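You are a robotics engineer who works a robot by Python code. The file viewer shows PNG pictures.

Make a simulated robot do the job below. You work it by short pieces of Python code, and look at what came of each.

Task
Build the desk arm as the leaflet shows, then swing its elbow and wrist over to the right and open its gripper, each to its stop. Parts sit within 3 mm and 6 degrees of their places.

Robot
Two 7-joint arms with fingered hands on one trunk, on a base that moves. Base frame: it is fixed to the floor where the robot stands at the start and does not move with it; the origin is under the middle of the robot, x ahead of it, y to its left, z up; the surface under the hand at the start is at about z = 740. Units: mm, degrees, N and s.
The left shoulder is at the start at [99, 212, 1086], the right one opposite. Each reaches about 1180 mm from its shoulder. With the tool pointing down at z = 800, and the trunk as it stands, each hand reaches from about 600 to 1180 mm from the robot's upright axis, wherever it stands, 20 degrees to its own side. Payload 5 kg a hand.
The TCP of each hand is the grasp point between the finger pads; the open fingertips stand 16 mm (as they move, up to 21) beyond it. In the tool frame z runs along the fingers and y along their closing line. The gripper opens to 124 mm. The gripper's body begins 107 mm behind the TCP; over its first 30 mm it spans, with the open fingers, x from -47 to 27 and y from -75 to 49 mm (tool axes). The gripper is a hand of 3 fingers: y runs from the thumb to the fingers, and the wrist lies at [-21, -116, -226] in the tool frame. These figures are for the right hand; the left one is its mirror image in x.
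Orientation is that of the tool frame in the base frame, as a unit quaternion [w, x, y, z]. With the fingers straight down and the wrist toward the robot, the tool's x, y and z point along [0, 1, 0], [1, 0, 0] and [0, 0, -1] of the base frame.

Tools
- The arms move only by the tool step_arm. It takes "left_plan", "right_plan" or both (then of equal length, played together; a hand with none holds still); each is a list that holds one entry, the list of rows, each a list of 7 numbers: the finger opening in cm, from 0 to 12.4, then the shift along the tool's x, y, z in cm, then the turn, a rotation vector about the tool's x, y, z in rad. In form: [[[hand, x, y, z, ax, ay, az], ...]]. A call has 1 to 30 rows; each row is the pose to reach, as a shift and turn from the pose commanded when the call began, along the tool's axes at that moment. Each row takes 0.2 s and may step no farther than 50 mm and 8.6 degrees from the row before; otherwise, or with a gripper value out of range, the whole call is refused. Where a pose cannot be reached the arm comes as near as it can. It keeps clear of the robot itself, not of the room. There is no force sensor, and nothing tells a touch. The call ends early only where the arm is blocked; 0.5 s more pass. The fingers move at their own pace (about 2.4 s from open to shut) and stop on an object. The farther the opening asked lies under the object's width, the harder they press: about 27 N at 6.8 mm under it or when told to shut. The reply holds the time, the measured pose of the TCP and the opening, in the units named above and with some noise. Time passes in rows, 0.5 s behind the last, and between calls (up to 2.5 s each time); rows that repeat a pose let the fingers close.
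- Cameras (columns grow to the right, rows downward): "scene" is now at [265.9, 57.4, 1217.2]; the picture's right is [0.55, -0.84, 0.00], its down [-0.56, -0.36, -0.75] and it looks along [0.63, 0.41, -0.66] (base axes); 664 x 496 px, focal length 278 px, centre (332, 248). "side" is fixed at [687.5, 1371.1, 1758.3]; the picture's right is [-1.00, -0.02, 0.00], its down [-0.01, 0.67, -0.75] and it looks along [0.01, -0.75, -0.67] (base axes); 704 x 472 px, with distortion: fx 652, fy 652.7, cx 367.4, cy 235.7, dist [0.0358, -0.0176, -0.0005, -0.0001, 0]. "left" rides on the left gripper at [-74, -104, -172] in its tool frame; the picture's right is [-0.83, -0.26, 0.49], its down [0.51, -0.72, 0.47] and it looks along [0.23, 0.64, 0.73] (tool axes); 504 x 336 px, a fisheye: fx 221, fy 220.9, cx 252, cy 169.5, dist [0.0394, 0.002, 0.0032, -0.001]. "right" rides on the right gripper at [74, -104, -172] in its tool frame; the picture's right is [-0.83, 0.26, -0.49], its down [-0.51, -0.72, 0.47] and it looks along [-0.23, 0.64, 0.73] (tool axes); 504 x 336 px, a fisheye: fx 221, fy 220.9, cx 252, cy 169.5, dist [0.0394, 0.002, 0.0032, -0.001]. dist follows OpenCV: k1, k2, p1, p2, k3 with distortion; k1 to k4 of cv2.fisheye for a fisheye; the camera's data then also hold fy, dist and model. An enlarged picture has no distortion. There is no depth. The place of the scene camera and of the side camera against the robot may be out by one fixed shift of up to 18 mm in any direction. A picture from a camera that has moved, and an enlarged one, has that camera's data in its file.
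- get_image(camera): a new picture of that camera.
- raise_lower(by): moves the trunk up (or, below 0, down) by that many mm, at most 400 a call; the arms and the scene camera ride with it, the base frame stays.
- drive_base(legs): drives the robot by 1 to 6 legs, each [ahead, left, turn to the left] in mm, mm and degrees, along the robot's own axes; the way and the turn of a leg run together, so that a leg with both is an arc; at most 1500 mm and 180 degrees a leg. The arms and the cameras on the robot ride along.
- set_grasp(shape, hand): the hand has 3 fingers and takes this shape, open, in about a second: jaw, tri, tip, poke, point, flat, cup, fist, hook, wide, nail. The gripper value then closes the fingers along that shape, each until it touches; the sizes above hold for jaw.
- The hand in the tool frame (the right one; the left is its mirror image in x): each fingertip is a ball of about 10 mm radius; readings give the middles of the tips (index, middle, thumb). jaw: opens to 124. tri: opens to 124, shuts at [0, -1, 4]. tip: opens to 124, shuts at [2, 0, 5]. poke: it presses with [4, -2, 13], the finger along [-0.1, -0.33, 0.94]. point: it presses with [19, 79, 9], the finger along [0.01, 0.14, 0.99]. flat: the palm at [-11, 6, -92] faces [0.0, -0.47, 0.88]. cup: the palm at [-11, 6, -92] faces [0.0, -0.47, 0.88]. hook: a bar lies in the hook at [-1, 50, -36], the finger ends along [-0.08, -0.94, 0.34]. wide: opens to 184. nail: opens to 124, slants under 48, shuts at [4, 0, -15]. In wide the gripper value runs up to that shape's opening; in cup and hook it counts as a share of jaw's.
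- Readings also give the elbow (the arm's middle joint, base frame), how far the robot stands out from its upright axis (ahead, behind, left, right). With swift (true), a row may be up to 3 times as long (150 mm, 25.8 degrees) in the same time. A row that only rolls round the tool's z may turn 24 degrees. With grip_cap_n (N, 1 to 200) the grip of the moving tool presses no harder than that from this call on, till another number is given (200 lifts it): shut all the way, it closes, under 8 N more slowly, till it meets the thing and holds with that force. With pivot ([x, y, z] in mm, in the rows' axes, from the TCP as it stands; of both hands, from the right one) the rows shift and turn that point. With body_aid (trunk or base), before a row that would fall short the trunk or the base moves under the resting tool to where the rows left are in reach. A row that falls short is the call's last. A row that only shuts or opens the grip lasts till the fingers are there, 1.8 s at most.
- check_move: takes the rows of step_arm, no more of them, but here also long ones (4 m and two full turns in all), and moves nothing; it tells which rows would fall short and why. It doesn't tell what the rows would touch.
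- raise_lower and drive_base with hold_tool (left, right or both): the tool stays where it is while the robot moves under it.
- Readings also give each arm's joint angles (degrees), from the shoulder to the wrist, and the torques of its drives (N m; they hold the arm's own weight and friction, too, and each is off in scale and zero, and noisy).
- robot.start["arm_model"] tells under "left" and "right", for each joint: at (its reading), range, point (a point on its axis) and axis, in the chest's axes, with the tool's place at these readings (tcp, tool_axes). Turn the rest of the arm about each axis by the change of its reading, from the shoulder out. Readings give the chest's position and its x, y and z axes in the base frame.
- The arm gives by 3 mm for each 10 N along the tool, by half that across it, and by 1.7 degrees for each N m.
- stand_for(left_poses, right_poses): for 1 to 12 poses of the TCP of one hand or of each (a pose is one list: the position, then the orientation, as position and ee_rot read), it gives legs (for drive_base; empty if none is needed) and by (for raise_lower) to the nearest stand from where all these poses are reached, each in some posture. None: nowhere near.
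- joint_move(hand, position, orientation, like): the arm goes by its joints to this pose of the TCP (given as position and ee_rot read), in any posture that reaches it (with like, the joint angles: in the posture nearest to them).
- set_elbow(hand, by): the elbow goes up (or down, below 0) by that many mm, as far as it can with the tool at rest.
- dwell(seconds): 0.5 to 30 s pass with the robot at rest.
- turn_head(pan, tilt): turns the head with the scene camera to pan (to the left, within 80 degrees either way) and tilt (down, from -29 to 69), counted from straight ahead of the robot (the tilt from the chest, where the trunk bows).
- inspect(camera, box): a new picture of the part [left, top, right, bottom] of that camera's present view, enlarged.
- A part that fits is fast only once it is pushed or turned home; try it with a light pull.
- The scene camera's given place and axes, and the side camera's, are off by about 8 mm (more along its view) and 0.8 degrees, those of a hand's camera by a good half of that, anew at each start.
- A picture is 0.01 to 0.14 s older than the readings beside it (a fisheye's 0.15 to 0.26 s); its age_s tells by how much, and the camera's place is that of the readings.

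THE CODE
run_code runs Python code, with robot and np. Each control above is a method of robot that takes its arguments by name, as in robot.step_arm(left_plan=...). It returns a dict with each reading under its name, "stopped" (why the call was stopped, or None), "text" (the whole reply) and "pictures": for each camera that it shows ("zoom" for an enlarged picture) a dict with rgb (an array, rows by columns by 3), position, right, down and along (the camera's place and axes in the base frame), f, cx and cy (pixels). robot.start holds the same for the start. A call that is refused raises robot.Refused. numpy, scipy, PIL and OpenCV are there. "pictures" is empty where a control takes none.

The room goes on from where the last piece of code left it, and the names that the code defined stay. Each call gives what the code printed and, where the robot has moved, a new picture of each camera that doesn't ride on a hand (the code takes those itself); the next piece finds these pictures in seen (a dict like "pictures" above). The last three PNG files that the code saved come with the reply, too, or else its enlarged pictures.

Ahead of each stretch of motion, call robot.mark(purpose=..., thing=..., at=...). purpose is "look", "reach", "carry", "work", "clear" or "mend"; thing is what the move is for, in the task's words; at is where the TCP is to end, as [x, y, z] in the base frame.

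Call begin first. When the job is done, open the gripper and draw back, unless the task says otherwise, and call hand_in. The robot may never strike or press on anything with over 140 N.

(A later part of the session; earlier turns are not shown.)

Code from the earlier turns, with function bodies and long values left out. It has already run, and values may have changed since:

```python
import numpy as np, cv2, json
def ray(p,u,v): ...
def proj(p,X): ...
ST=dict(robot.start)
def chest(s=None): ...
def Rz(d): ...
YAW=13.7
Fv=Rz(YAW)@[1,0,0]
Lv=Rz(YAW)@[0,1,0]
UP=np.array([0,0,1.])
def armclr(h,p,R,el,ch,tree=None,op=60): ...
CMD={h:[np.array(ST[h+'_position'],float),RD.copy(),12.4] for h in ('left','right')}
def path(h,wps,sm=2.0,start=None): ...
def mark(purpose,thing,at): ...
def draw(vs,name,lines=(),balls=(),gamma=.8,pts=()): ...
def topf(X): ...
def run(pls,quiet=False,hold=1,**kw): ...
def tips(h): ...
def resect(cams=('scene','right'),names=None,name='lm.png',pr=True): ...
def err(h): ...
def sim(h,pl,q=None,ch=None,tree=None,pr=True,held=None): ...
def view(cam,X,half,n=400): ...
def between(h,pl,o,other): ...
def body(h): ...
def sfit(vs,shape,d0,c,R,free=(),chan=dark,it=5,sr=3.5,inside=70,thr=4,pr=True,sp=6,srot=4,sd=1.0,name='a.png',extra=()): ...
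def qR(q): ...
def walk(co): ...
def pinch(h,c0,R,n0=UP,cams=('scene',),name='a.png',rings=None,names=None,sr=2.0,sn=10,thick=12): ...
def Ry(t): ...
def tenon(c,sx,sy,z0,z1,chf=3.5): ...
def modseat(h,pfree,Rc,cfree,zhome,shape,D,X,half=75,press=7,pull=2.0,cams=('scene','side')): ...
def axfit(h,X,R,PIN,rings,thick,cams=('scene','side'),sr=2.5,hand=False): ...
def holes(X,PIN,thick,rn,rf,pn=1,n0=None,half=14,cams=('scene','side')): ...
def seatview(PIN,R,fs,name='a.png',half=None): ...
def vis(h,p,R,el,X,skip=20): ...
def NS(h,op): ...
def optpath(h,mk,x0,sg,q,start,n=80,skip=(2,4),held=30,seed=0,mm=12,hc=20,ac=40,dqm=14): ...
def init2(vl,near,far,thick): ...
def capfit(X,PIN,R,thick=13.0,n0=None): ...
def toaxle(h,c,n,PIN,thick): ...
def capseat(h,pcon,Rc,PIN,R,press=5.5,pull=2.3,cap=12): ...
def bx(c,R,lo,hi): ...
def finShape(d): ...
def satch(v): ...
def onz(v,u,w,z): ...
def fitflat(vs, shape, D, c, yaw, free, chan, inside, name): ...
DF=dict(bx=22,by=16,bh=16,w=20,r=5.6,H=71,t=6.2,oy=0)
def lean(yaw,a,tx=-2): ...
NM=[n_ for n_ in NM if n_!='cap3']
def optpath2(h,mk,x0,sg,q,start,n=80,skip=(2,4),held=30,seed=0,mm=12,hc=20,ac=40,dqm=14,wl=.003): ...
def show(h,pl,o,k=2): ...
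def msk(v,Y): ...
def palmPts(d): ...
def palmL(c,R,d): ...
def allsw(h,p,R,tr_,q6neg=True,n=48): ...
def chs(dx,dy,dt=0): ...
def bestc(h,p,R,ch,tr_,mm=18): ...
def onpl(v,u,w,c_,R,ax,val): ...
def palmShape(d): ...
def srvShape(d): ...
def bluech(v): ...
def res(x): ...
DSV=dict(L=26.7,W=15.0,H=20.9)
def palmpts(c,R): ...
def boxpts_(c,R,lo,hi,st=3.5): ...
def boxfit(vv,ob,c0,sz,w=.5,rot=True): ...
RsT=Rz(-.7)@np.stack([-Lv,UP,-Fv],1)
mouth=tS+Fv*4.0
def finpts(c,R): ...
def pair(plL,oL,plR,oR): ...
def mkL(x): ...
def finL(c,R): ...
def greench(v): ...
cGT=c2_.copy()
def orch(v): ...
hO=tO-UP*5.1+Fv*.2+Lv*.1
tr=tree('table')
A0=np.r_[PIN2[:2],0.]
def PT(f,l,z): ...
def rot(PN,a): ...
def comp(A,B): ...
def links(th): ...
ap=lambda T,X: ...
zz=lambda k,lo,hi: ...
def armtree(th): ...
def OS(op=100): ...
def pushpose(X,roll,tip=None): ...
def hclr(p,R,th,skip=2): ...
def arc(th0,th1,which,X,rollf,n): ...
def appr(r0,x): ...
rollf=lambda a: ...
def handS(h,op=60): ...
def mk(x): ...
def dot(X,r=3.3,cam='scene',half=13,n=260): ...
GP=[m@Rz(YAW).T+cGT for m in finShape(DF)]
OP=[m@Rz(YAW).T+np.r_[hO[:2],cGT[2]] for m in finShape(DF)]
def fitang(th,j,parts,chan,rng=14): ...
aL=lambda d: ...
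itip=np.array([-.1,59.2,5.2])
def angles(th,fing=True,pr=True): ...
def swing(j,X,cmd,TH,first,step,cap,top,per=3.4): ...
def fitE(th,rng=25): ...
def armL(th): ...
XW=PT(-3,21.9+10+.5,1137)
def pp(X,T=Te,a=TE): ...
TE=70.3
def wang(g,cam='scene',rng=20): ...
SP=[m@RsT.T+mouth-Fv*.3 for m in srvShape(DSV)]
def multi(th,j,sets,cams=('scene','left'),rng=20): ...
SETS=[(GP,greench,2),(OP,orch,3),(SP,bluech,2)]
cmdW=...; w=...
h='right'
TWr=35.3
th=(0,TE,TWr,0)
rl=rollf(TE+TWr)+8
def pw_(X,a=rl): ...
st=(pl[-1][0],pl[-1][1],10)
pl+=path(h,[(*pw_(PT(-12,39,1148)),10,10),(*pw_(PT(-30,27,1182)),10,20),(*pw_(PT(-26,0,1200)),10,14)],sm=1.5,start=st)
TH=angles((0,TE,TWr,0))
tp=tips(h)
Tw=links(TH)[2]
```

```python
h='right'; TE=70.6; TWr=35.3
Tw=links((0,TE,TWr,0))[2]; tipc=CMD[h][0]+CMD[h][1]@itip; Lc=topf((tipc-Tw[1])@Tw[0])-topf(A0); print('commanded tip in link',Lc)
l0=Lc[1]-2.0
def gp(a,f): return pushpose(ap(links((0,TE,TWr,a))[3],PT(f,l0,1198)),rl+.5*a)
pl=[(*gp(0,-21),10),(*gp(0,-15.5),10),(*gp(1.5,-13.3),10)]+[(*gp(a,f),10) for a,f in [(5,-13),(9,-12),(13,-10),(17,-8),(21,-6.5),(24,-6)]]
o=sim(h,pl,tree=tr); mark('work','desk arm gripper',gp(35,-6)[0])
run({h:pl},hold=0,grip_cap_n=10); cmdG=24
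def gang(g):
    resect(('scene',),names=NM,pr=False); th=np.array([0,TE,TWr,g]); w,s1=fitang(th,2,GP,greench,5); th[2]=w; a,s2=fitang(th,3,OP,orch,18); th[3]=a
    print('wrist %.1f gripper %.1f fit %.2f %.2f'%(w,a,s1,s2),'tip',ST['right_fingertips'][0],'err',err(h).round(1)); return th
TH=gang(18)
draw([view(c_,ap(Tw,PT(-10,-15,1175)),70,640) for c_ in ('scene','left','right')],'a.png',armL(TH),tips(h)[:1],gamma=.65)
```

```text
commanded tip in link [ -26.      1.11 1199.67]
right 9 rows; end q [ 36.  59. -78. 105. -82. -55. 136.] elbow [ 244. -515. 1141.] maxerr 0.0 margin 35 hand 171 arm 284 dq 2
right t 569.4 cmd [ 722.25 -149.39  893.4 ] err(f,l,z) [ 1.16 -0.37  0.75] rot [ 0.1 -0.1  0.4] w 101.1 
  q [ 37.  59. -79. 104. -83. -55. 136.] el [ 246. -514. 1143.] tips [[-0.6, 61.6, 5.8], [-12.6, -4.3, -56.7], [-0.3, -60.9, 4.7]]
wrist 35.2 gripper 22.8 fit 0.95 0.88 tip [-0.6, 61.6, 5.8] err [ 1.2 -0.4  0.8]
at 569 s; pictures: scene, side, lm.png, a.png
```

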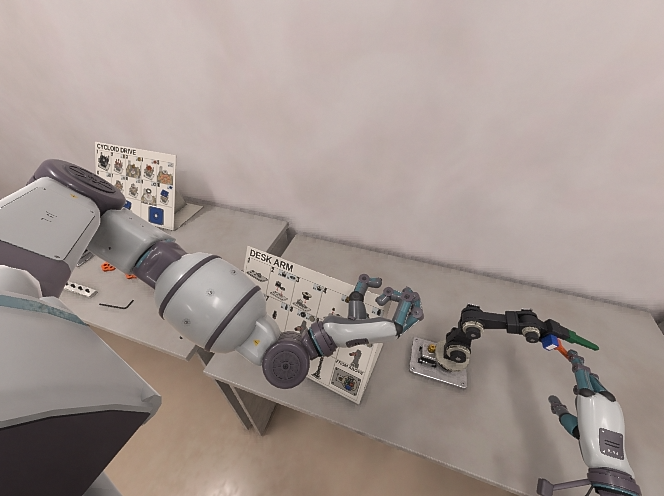

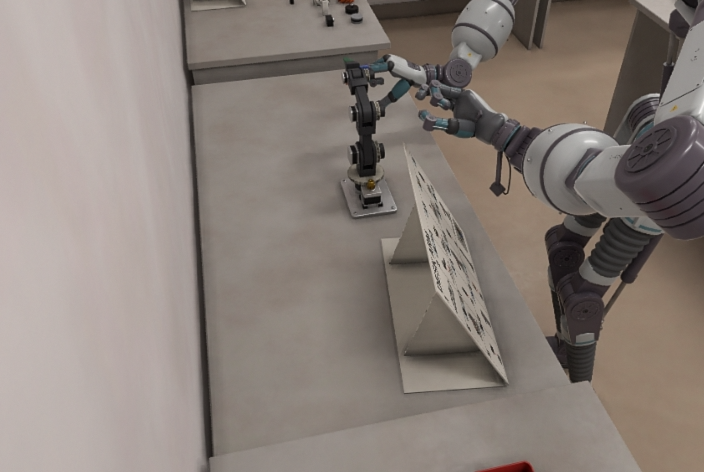

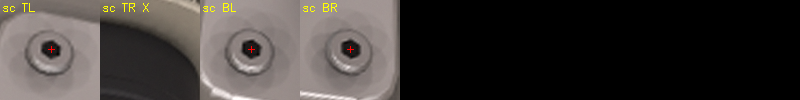

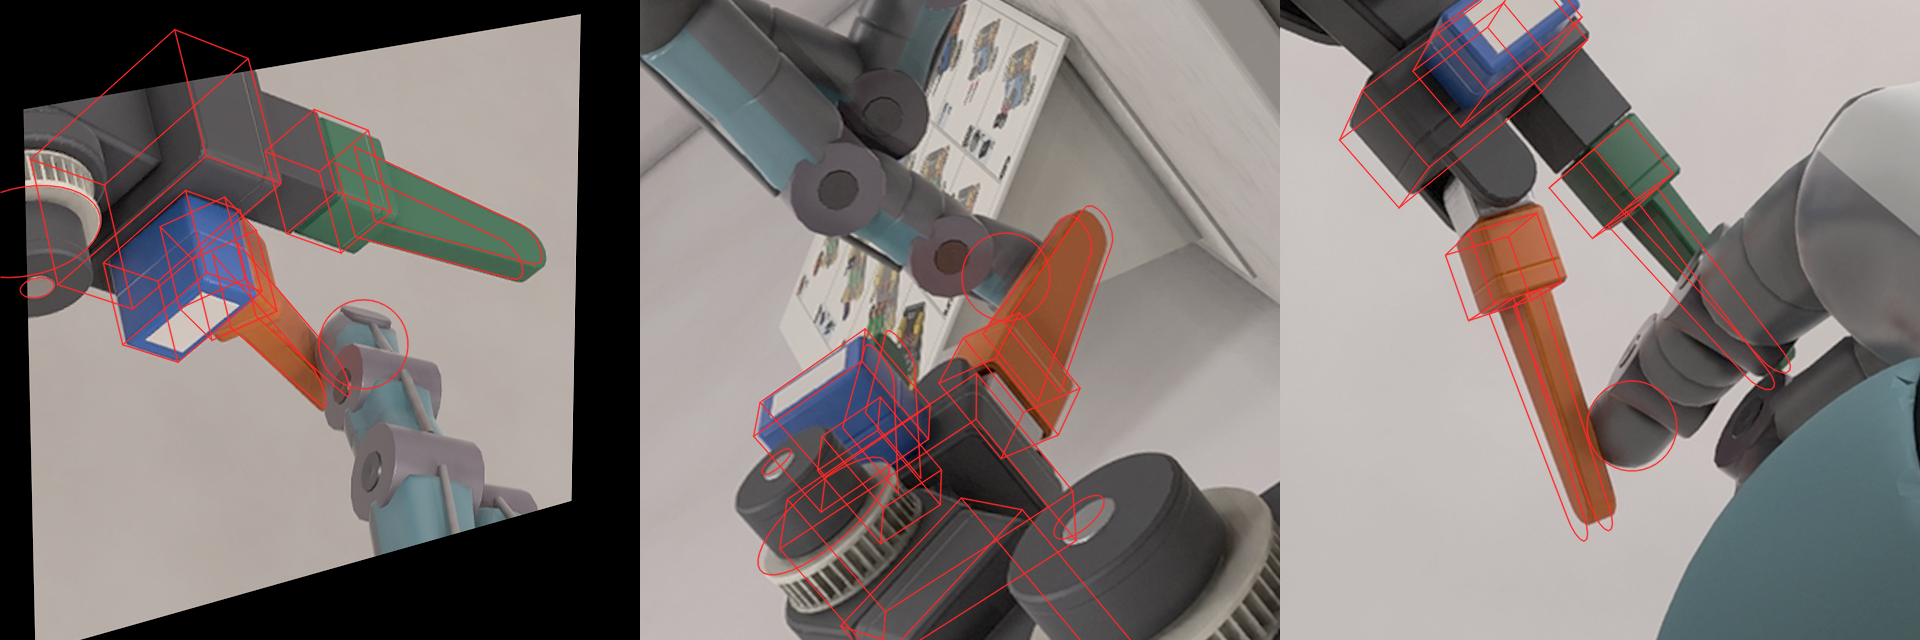

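```python
h='right'
for s in (9,9,9,9,9,9):
    run({h:[(*gp(cmdG+s*t,-5),10) for t in (1/3,2/3,1)]},hold=0,quiet=True,grip_cap_n=10); cmdG+=s
    old=TH[3]; print('cmd',cmdG,end=' '); TH=gang(old+s*.5)
    if TH[3]-old<.65*s or ST['right_fingertips'][0][1]>66 or np.linalg.norm(err(h))>4: break
draw([view(c_,ap(Tw,PT(-10,-25,1170)),70,640) for c_ in ('scene','left','right')],'a.png',armL(TH),tips(h)[:1],gamma=.65)
```

```text
cmd 33 wrist 35.2 gripper 29.9 fit 0.94 0.78 tip [0.0, 60.1, 4.9] err [ 1.  -0.2  1. ]
cmd 42 wrist 35.2 gripper 40.4 fit 0.94 0.64 tip [0.4, 58.9, 5.3] err [0.8 0.4 1.5]
cmd 51 wrist 35.2 gripper 43.3 fit 0.95 0.76 tip [-1.0, 63.1, 5.0] err [ 0.6 -2.5  1. ]
at 573 s; pictures: scene, side, lm.png, a.png
```

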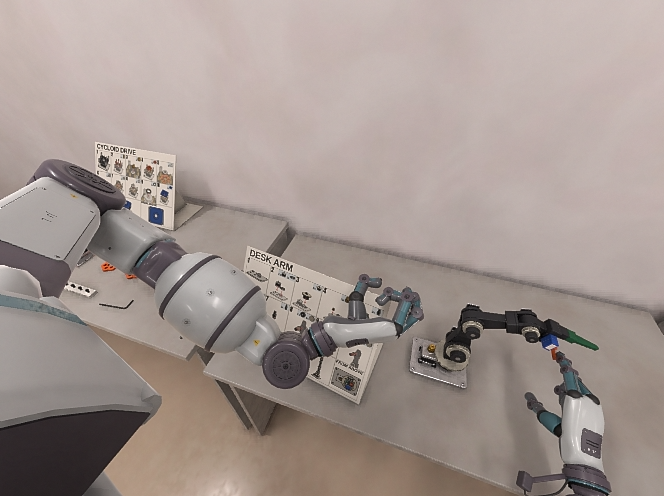

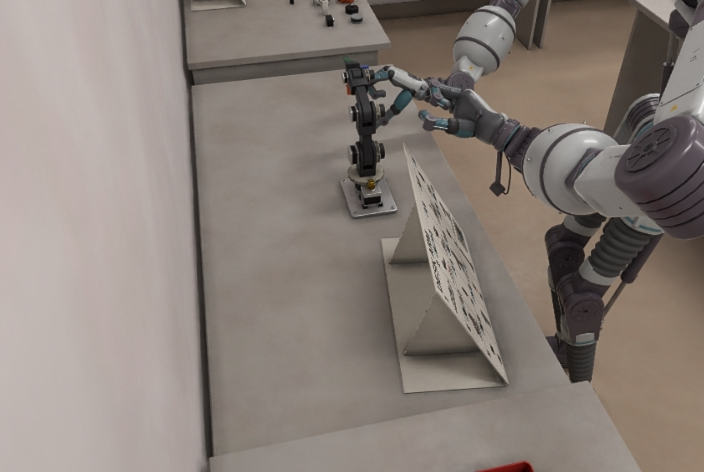

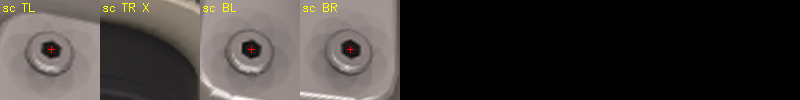

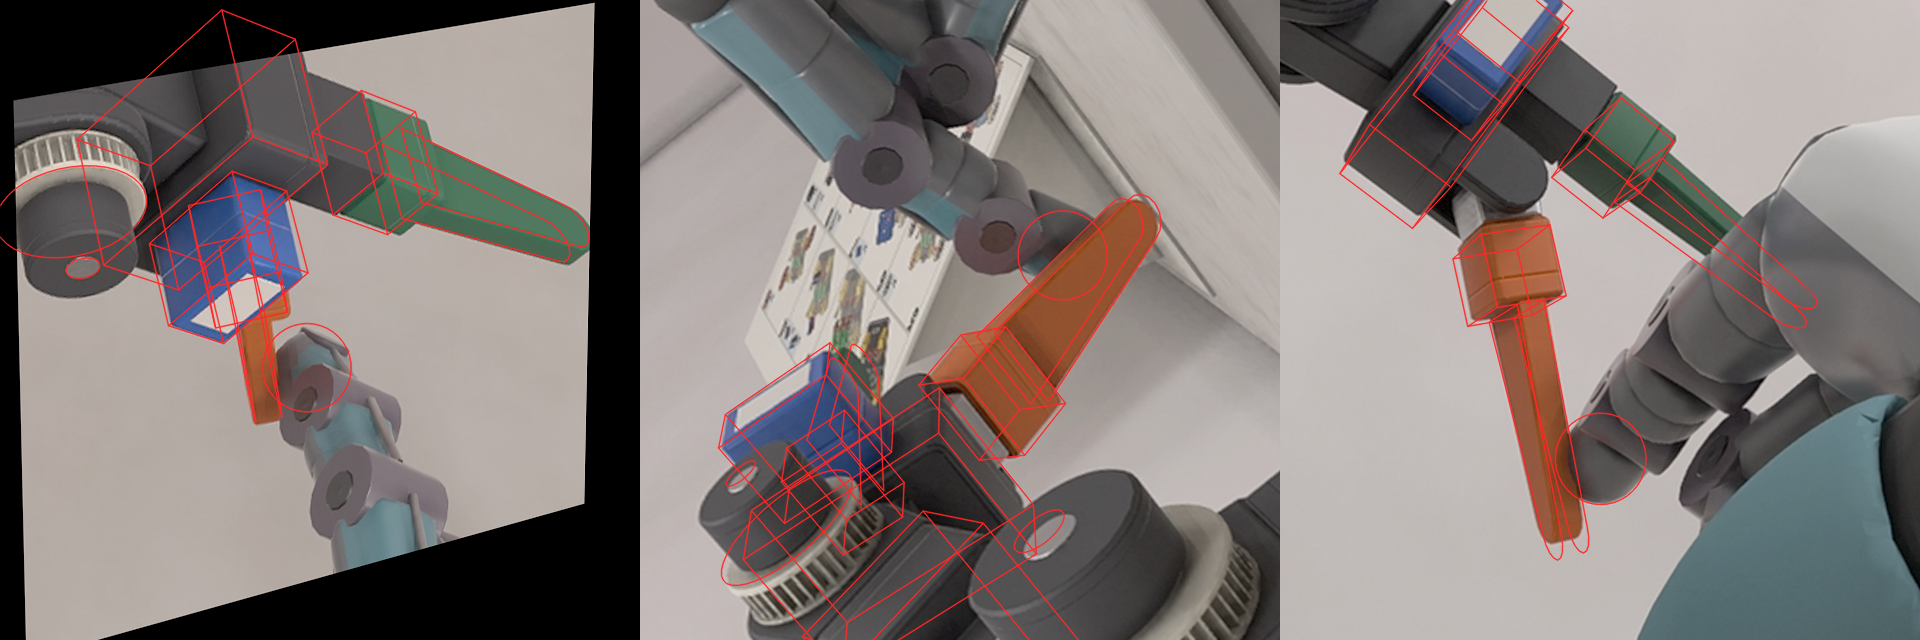

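```python
def relang(cam,th):
    out=[]
    for j,parts,chan in ((2,GP,greench),(3,OP,orch)):
        T=links(th)[j]; c0=ap(T,cGT if j==2 else np.r_[hO[:2],cGT[2]]); R0j=T[0]@Rz(YAW)
        vs=[view(c_,c0+R0j@[0,0,35],48,700) for c_ in cam]
        c,R,_=sfit(vs,finShape,DF,c0,R0j,chan=chan,inside=150,sr=3,thr=3,sp=2,srot=3,pr=False,name='ab'[j-2]+'.png'); out.append((round(aL(R[:,2]),1),(R0j.T@(c-c0)).round(1)))
    return out
print(relang(('scene','right'),np.array([0,TE,35.2,44.5])))
print(relang(('right',),np.array([0,TE,35.2,44.5])))
print(relang(('scene','right','left'),np.array([0,TE,35.2,44.5])))
```

```text
[(105.3, array([-1.7,  1.3,  0. ])), (151.1, array([ 2.9,  2.3, -2.6]))]
[(108.2, array([-0.4,  2.1, -1.5])), (152.2, array([-0.4,  1.1, -2.3]))]
[(105.5, array([-1.8,  1.4, -0. ])), (150.4, array([ 0. ,  1.1, -0.5]))]
at 573 s; pictures: none, as the robot has not moved
```

```python
h='right'; th=(0,TE,35.2,45); trF=armtree(th)
pl=[(*gp(46,-5),10),(*gp(41,-7),10)]; st=(pl[-1][0],pl[-1][1],10)
p1,R1=gp(38,-32); pend=p1-Fv*85-Lv*45+UP*15
pl+=path(h,[(p1,R1,10,13),(pend,R1,12.4,32)],sm=1.5,start=st)
o=sim(h,pl,tree=trF); print([hclr(p,R,th,0)[0] for p,R,g in pl])
pLn,RLn,_=CMD['left']; FORCE={}; print(armclr('left',pLn,RLn,np.array(ST['left_elbow']),chest(),trF,124), between(h,pl,o,body('left')))
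assert min(a[3] for a in o)>8 and max(a[2] for a in o)<1
mark('clear','desk arm',pend)
run({h:pl,'left':[(pLn,RLn,12.4)]},hold=1,grip_cap_n=200)
resect(('scene','side'),names=NM)
TH=angles((0,TE,35.2,45)); TH2=np.array([0,TH[1],TH[2],45.])
draw([view('scene',PT(-10,-85,920),190,1300)],'a.png',gamma=.65)
draw([view('right',PT(-10,-110,950),170,900),view('side',PT(0,-60,900),190,900)],'b.png',gamma=.65)
draw([view('scene',PT(-10,-100,960),150,1200)],'c.png',armL(TH2),gamma=.65)
```

```text
right 9 rows; end q [ 30.  69. -80. 112. -87. -63. 147.] elbow [ 185. -557. 1190.] maxerr 0.3 margin 25 hand -1 arm 231 dq 3
[-1, 3, 4, 11, 25, 52, 76, 97, 104]
(np.float64(65.38292066304254), np.float64(171.95475882014262)) 312.15710692930367
right t 574.9 cmd [ 621.83 -205.53  896.08] err(f,l,z) [ 2.74 -0.17 -0.23] rot [-0.1 -0.1  0.1] w 119.2 
  q [ 30.  69. -81. 111. -88. -63. 147.] el [ 190. -557. 1190.] tips [[0.2, 71.1, 2.9], [-12.6, -4.3, -56.7], [0.0, -71.3, 2.5]]
left t 574.9 cmd [ 609.36  243.31 1094.24] err(f,l,z) [-0.12 -1.15 -0.17] rot [-0.   0.1  0.3] w 118.3 
  q [  75.   64. -122.  133.  -84.  -65.   36.] el [ 317.  718. 1265.] tips [[0.6, 66.2, 4.1], [13.1, -4.0, -56.7], [0.1, -72.3, 2.8]]
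scene dev [-0.05 -0.   -0.08 -0.   -0.01  0.01] {'TL': 0.3, 'BL': 0.2, 'BR': 0.2}
side dev [ 0.01 -0.02  0.03  0.01  0.    0.01] {'TL': 0.3, 'TR': 0.0, 'BL': 0.2}
angles [-0.  70.5 35.3 42.8]  (left 0.1) r 108.5 fit 0.94 0.80
at 575 s; pictures: scene, side, a.png, b.png, c.png
```

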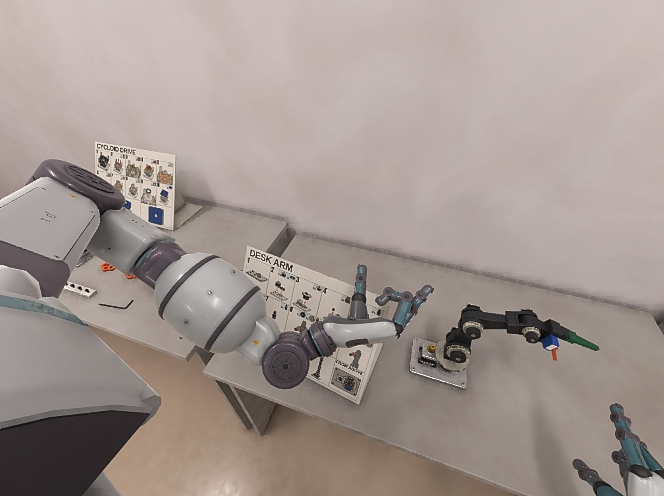

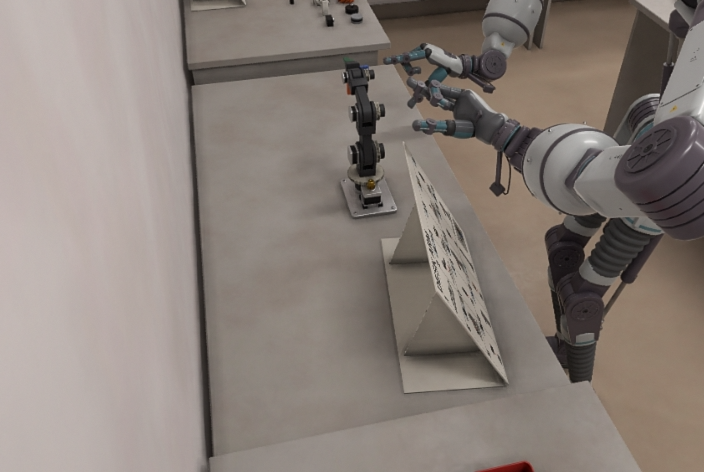

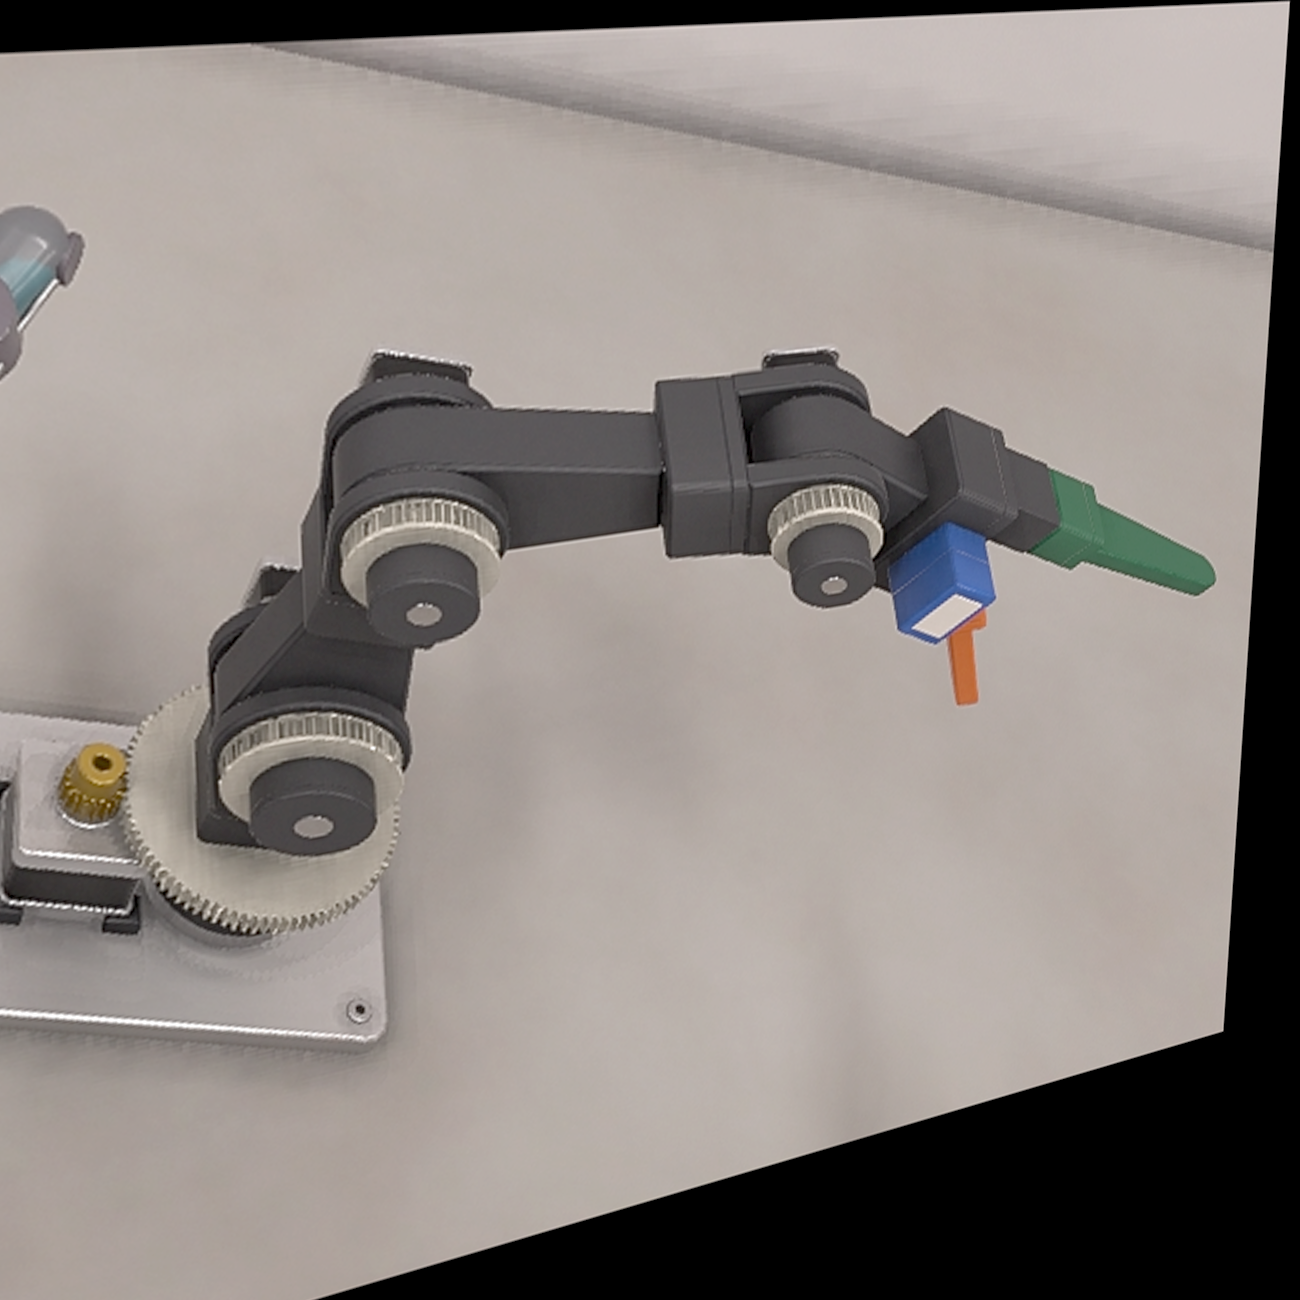

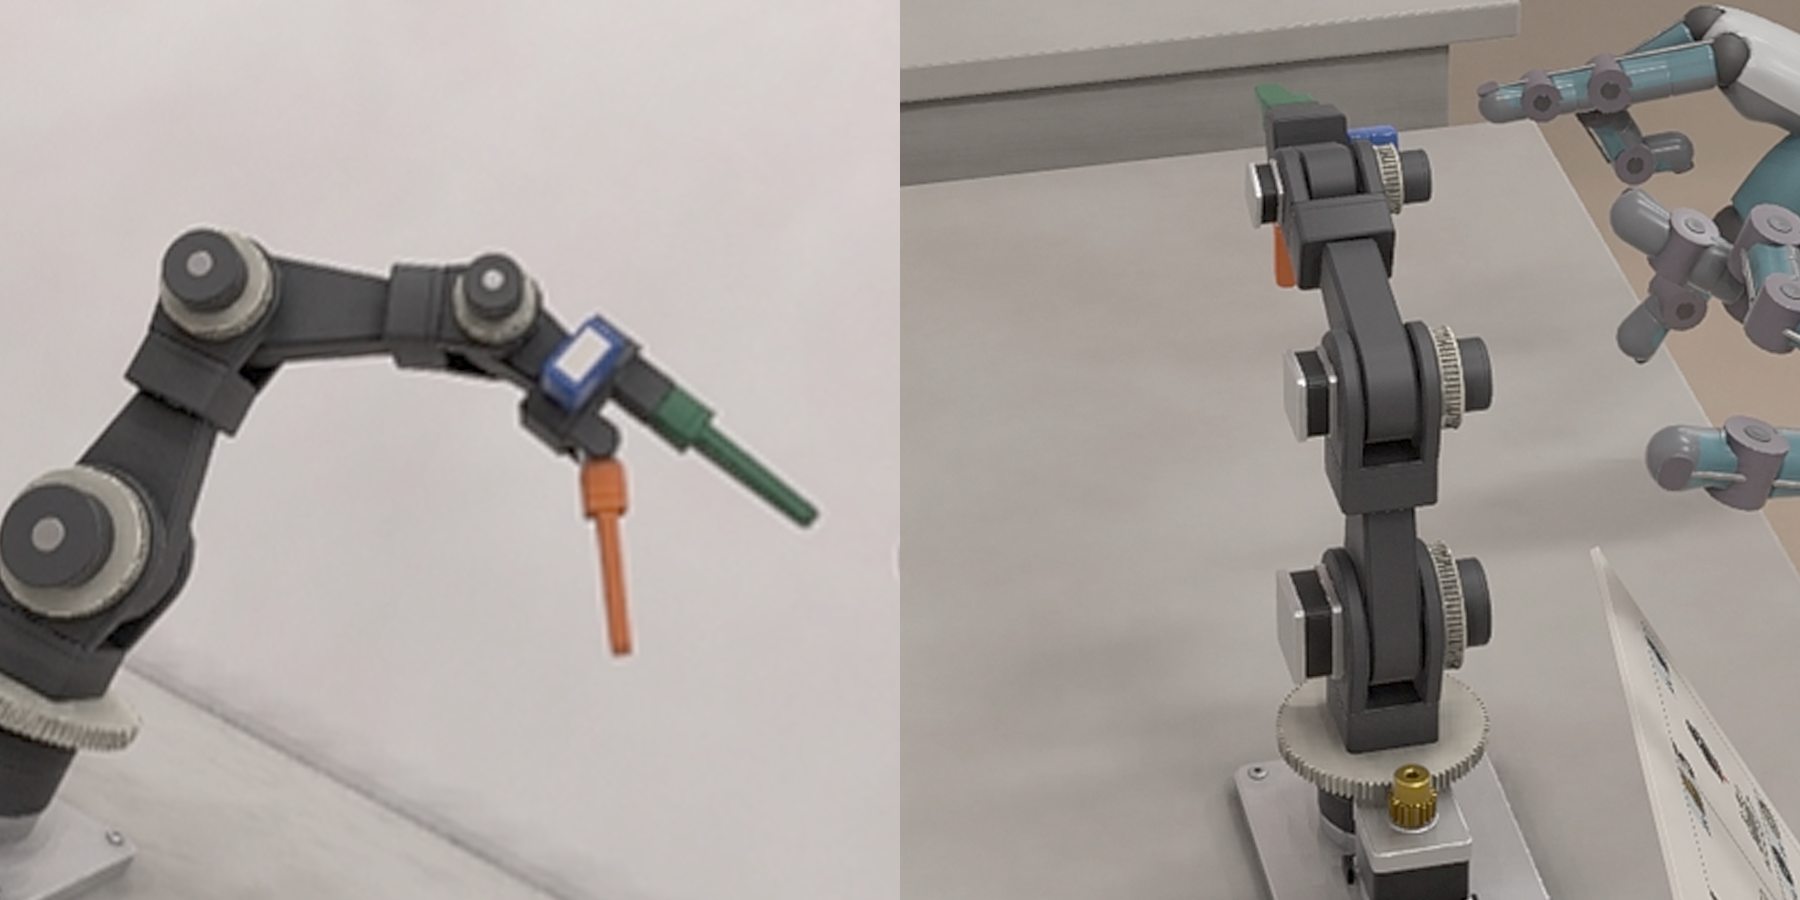

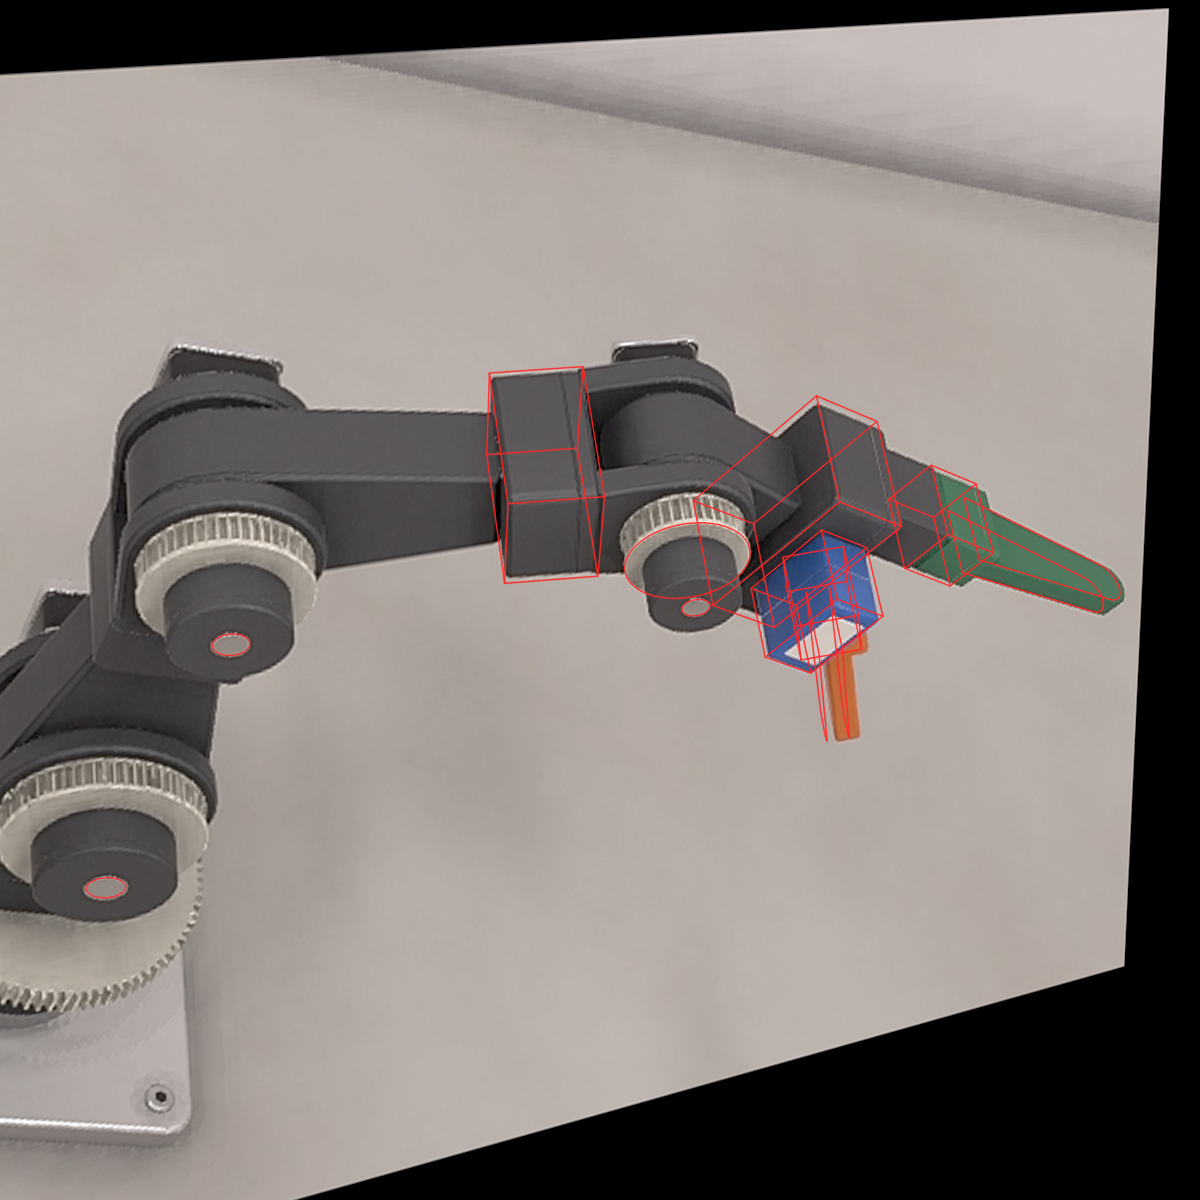

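```python
Tw=links(TH2)[2]; cen=ap(Tw,PT(0,-15,1172))
v=view('right',cen,62,1000); draw([v],'c.png',gamma=.65)
def bladeang(v,chan,T,c0):
    M=chan(v)<140; ys,xs=np.nonzero(M); k=np.random.RandomState(0).choice(len(xs),min(6000,len(xs)),replace=False)
    Pn=[]
    for x,y in zip(xs[k],ys[k]):
        o,d=ray(v,x+.5,y+.5); Pn.append(o+d*((A0-o)@Fv)/(d@Fv))
    Pn=np.array(Pn); loc=(Pn-T[1])@T[0]-c0; z=loc[:,2]; l=loc@Lv; m=(z>28)&(z<62)
    a,b=np.polyfit(z[m],l[m],1); return -np.degrees(np.arctan(a)),b+a*45,np.percentile(z,[.3,99.7])
T=links(TH2); g=bladeang(v,greench,T[2],cGT); o_=bladeang(v,orch,T[3],np.r_[hO[:2],cGT[2]]); print(g,o_,'opening',45+o_[0]-g[0])
print(relang(('scene','right'),TH2)); print(relang(('right',),TH2)); print(relang(('scene','right','left'),TH2))
```

```text
(np.float64(-0.9829147126964234), np.float64(5.539412200568536), array([-1.4 , 69.46])) (np.float64(-0.762424264914503), np.float64(4.710577146562448), array([-6.93, 66.44])) opening 45.22049044778192
[(104.7, array([-2.1,  1.8, -0.8])), (150.0, array([-1.4,  1.6, -0.9]))]
[(106.5, array([-0.4,  5. , -0.3])), (150.2, array([-0.2,  4. , -3.1]))]
[(104.8, array([-0.8,  0.6,  0.9])), (150.4, array([1.9, 2.2, 0.2]))]
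at 575 s; pictures: c.png
```

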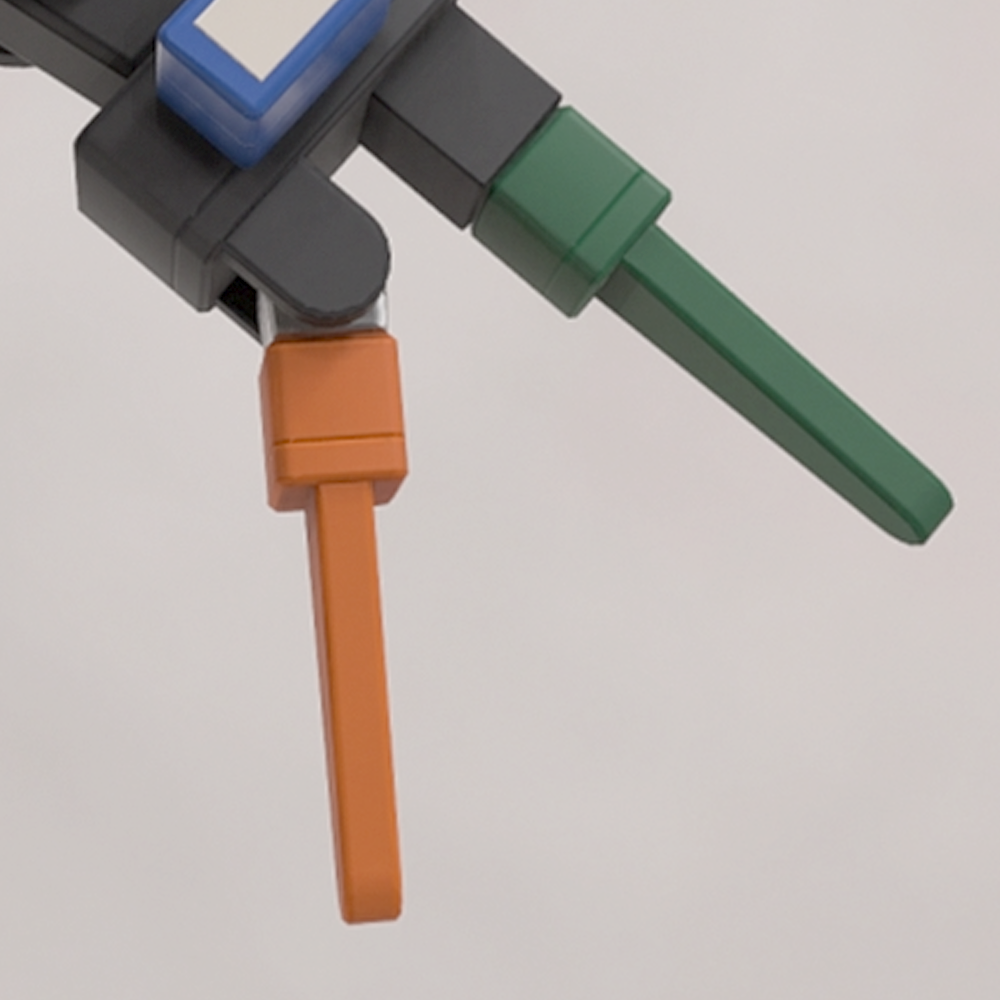

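Request:
hand_in()

```text
Handed in.
```

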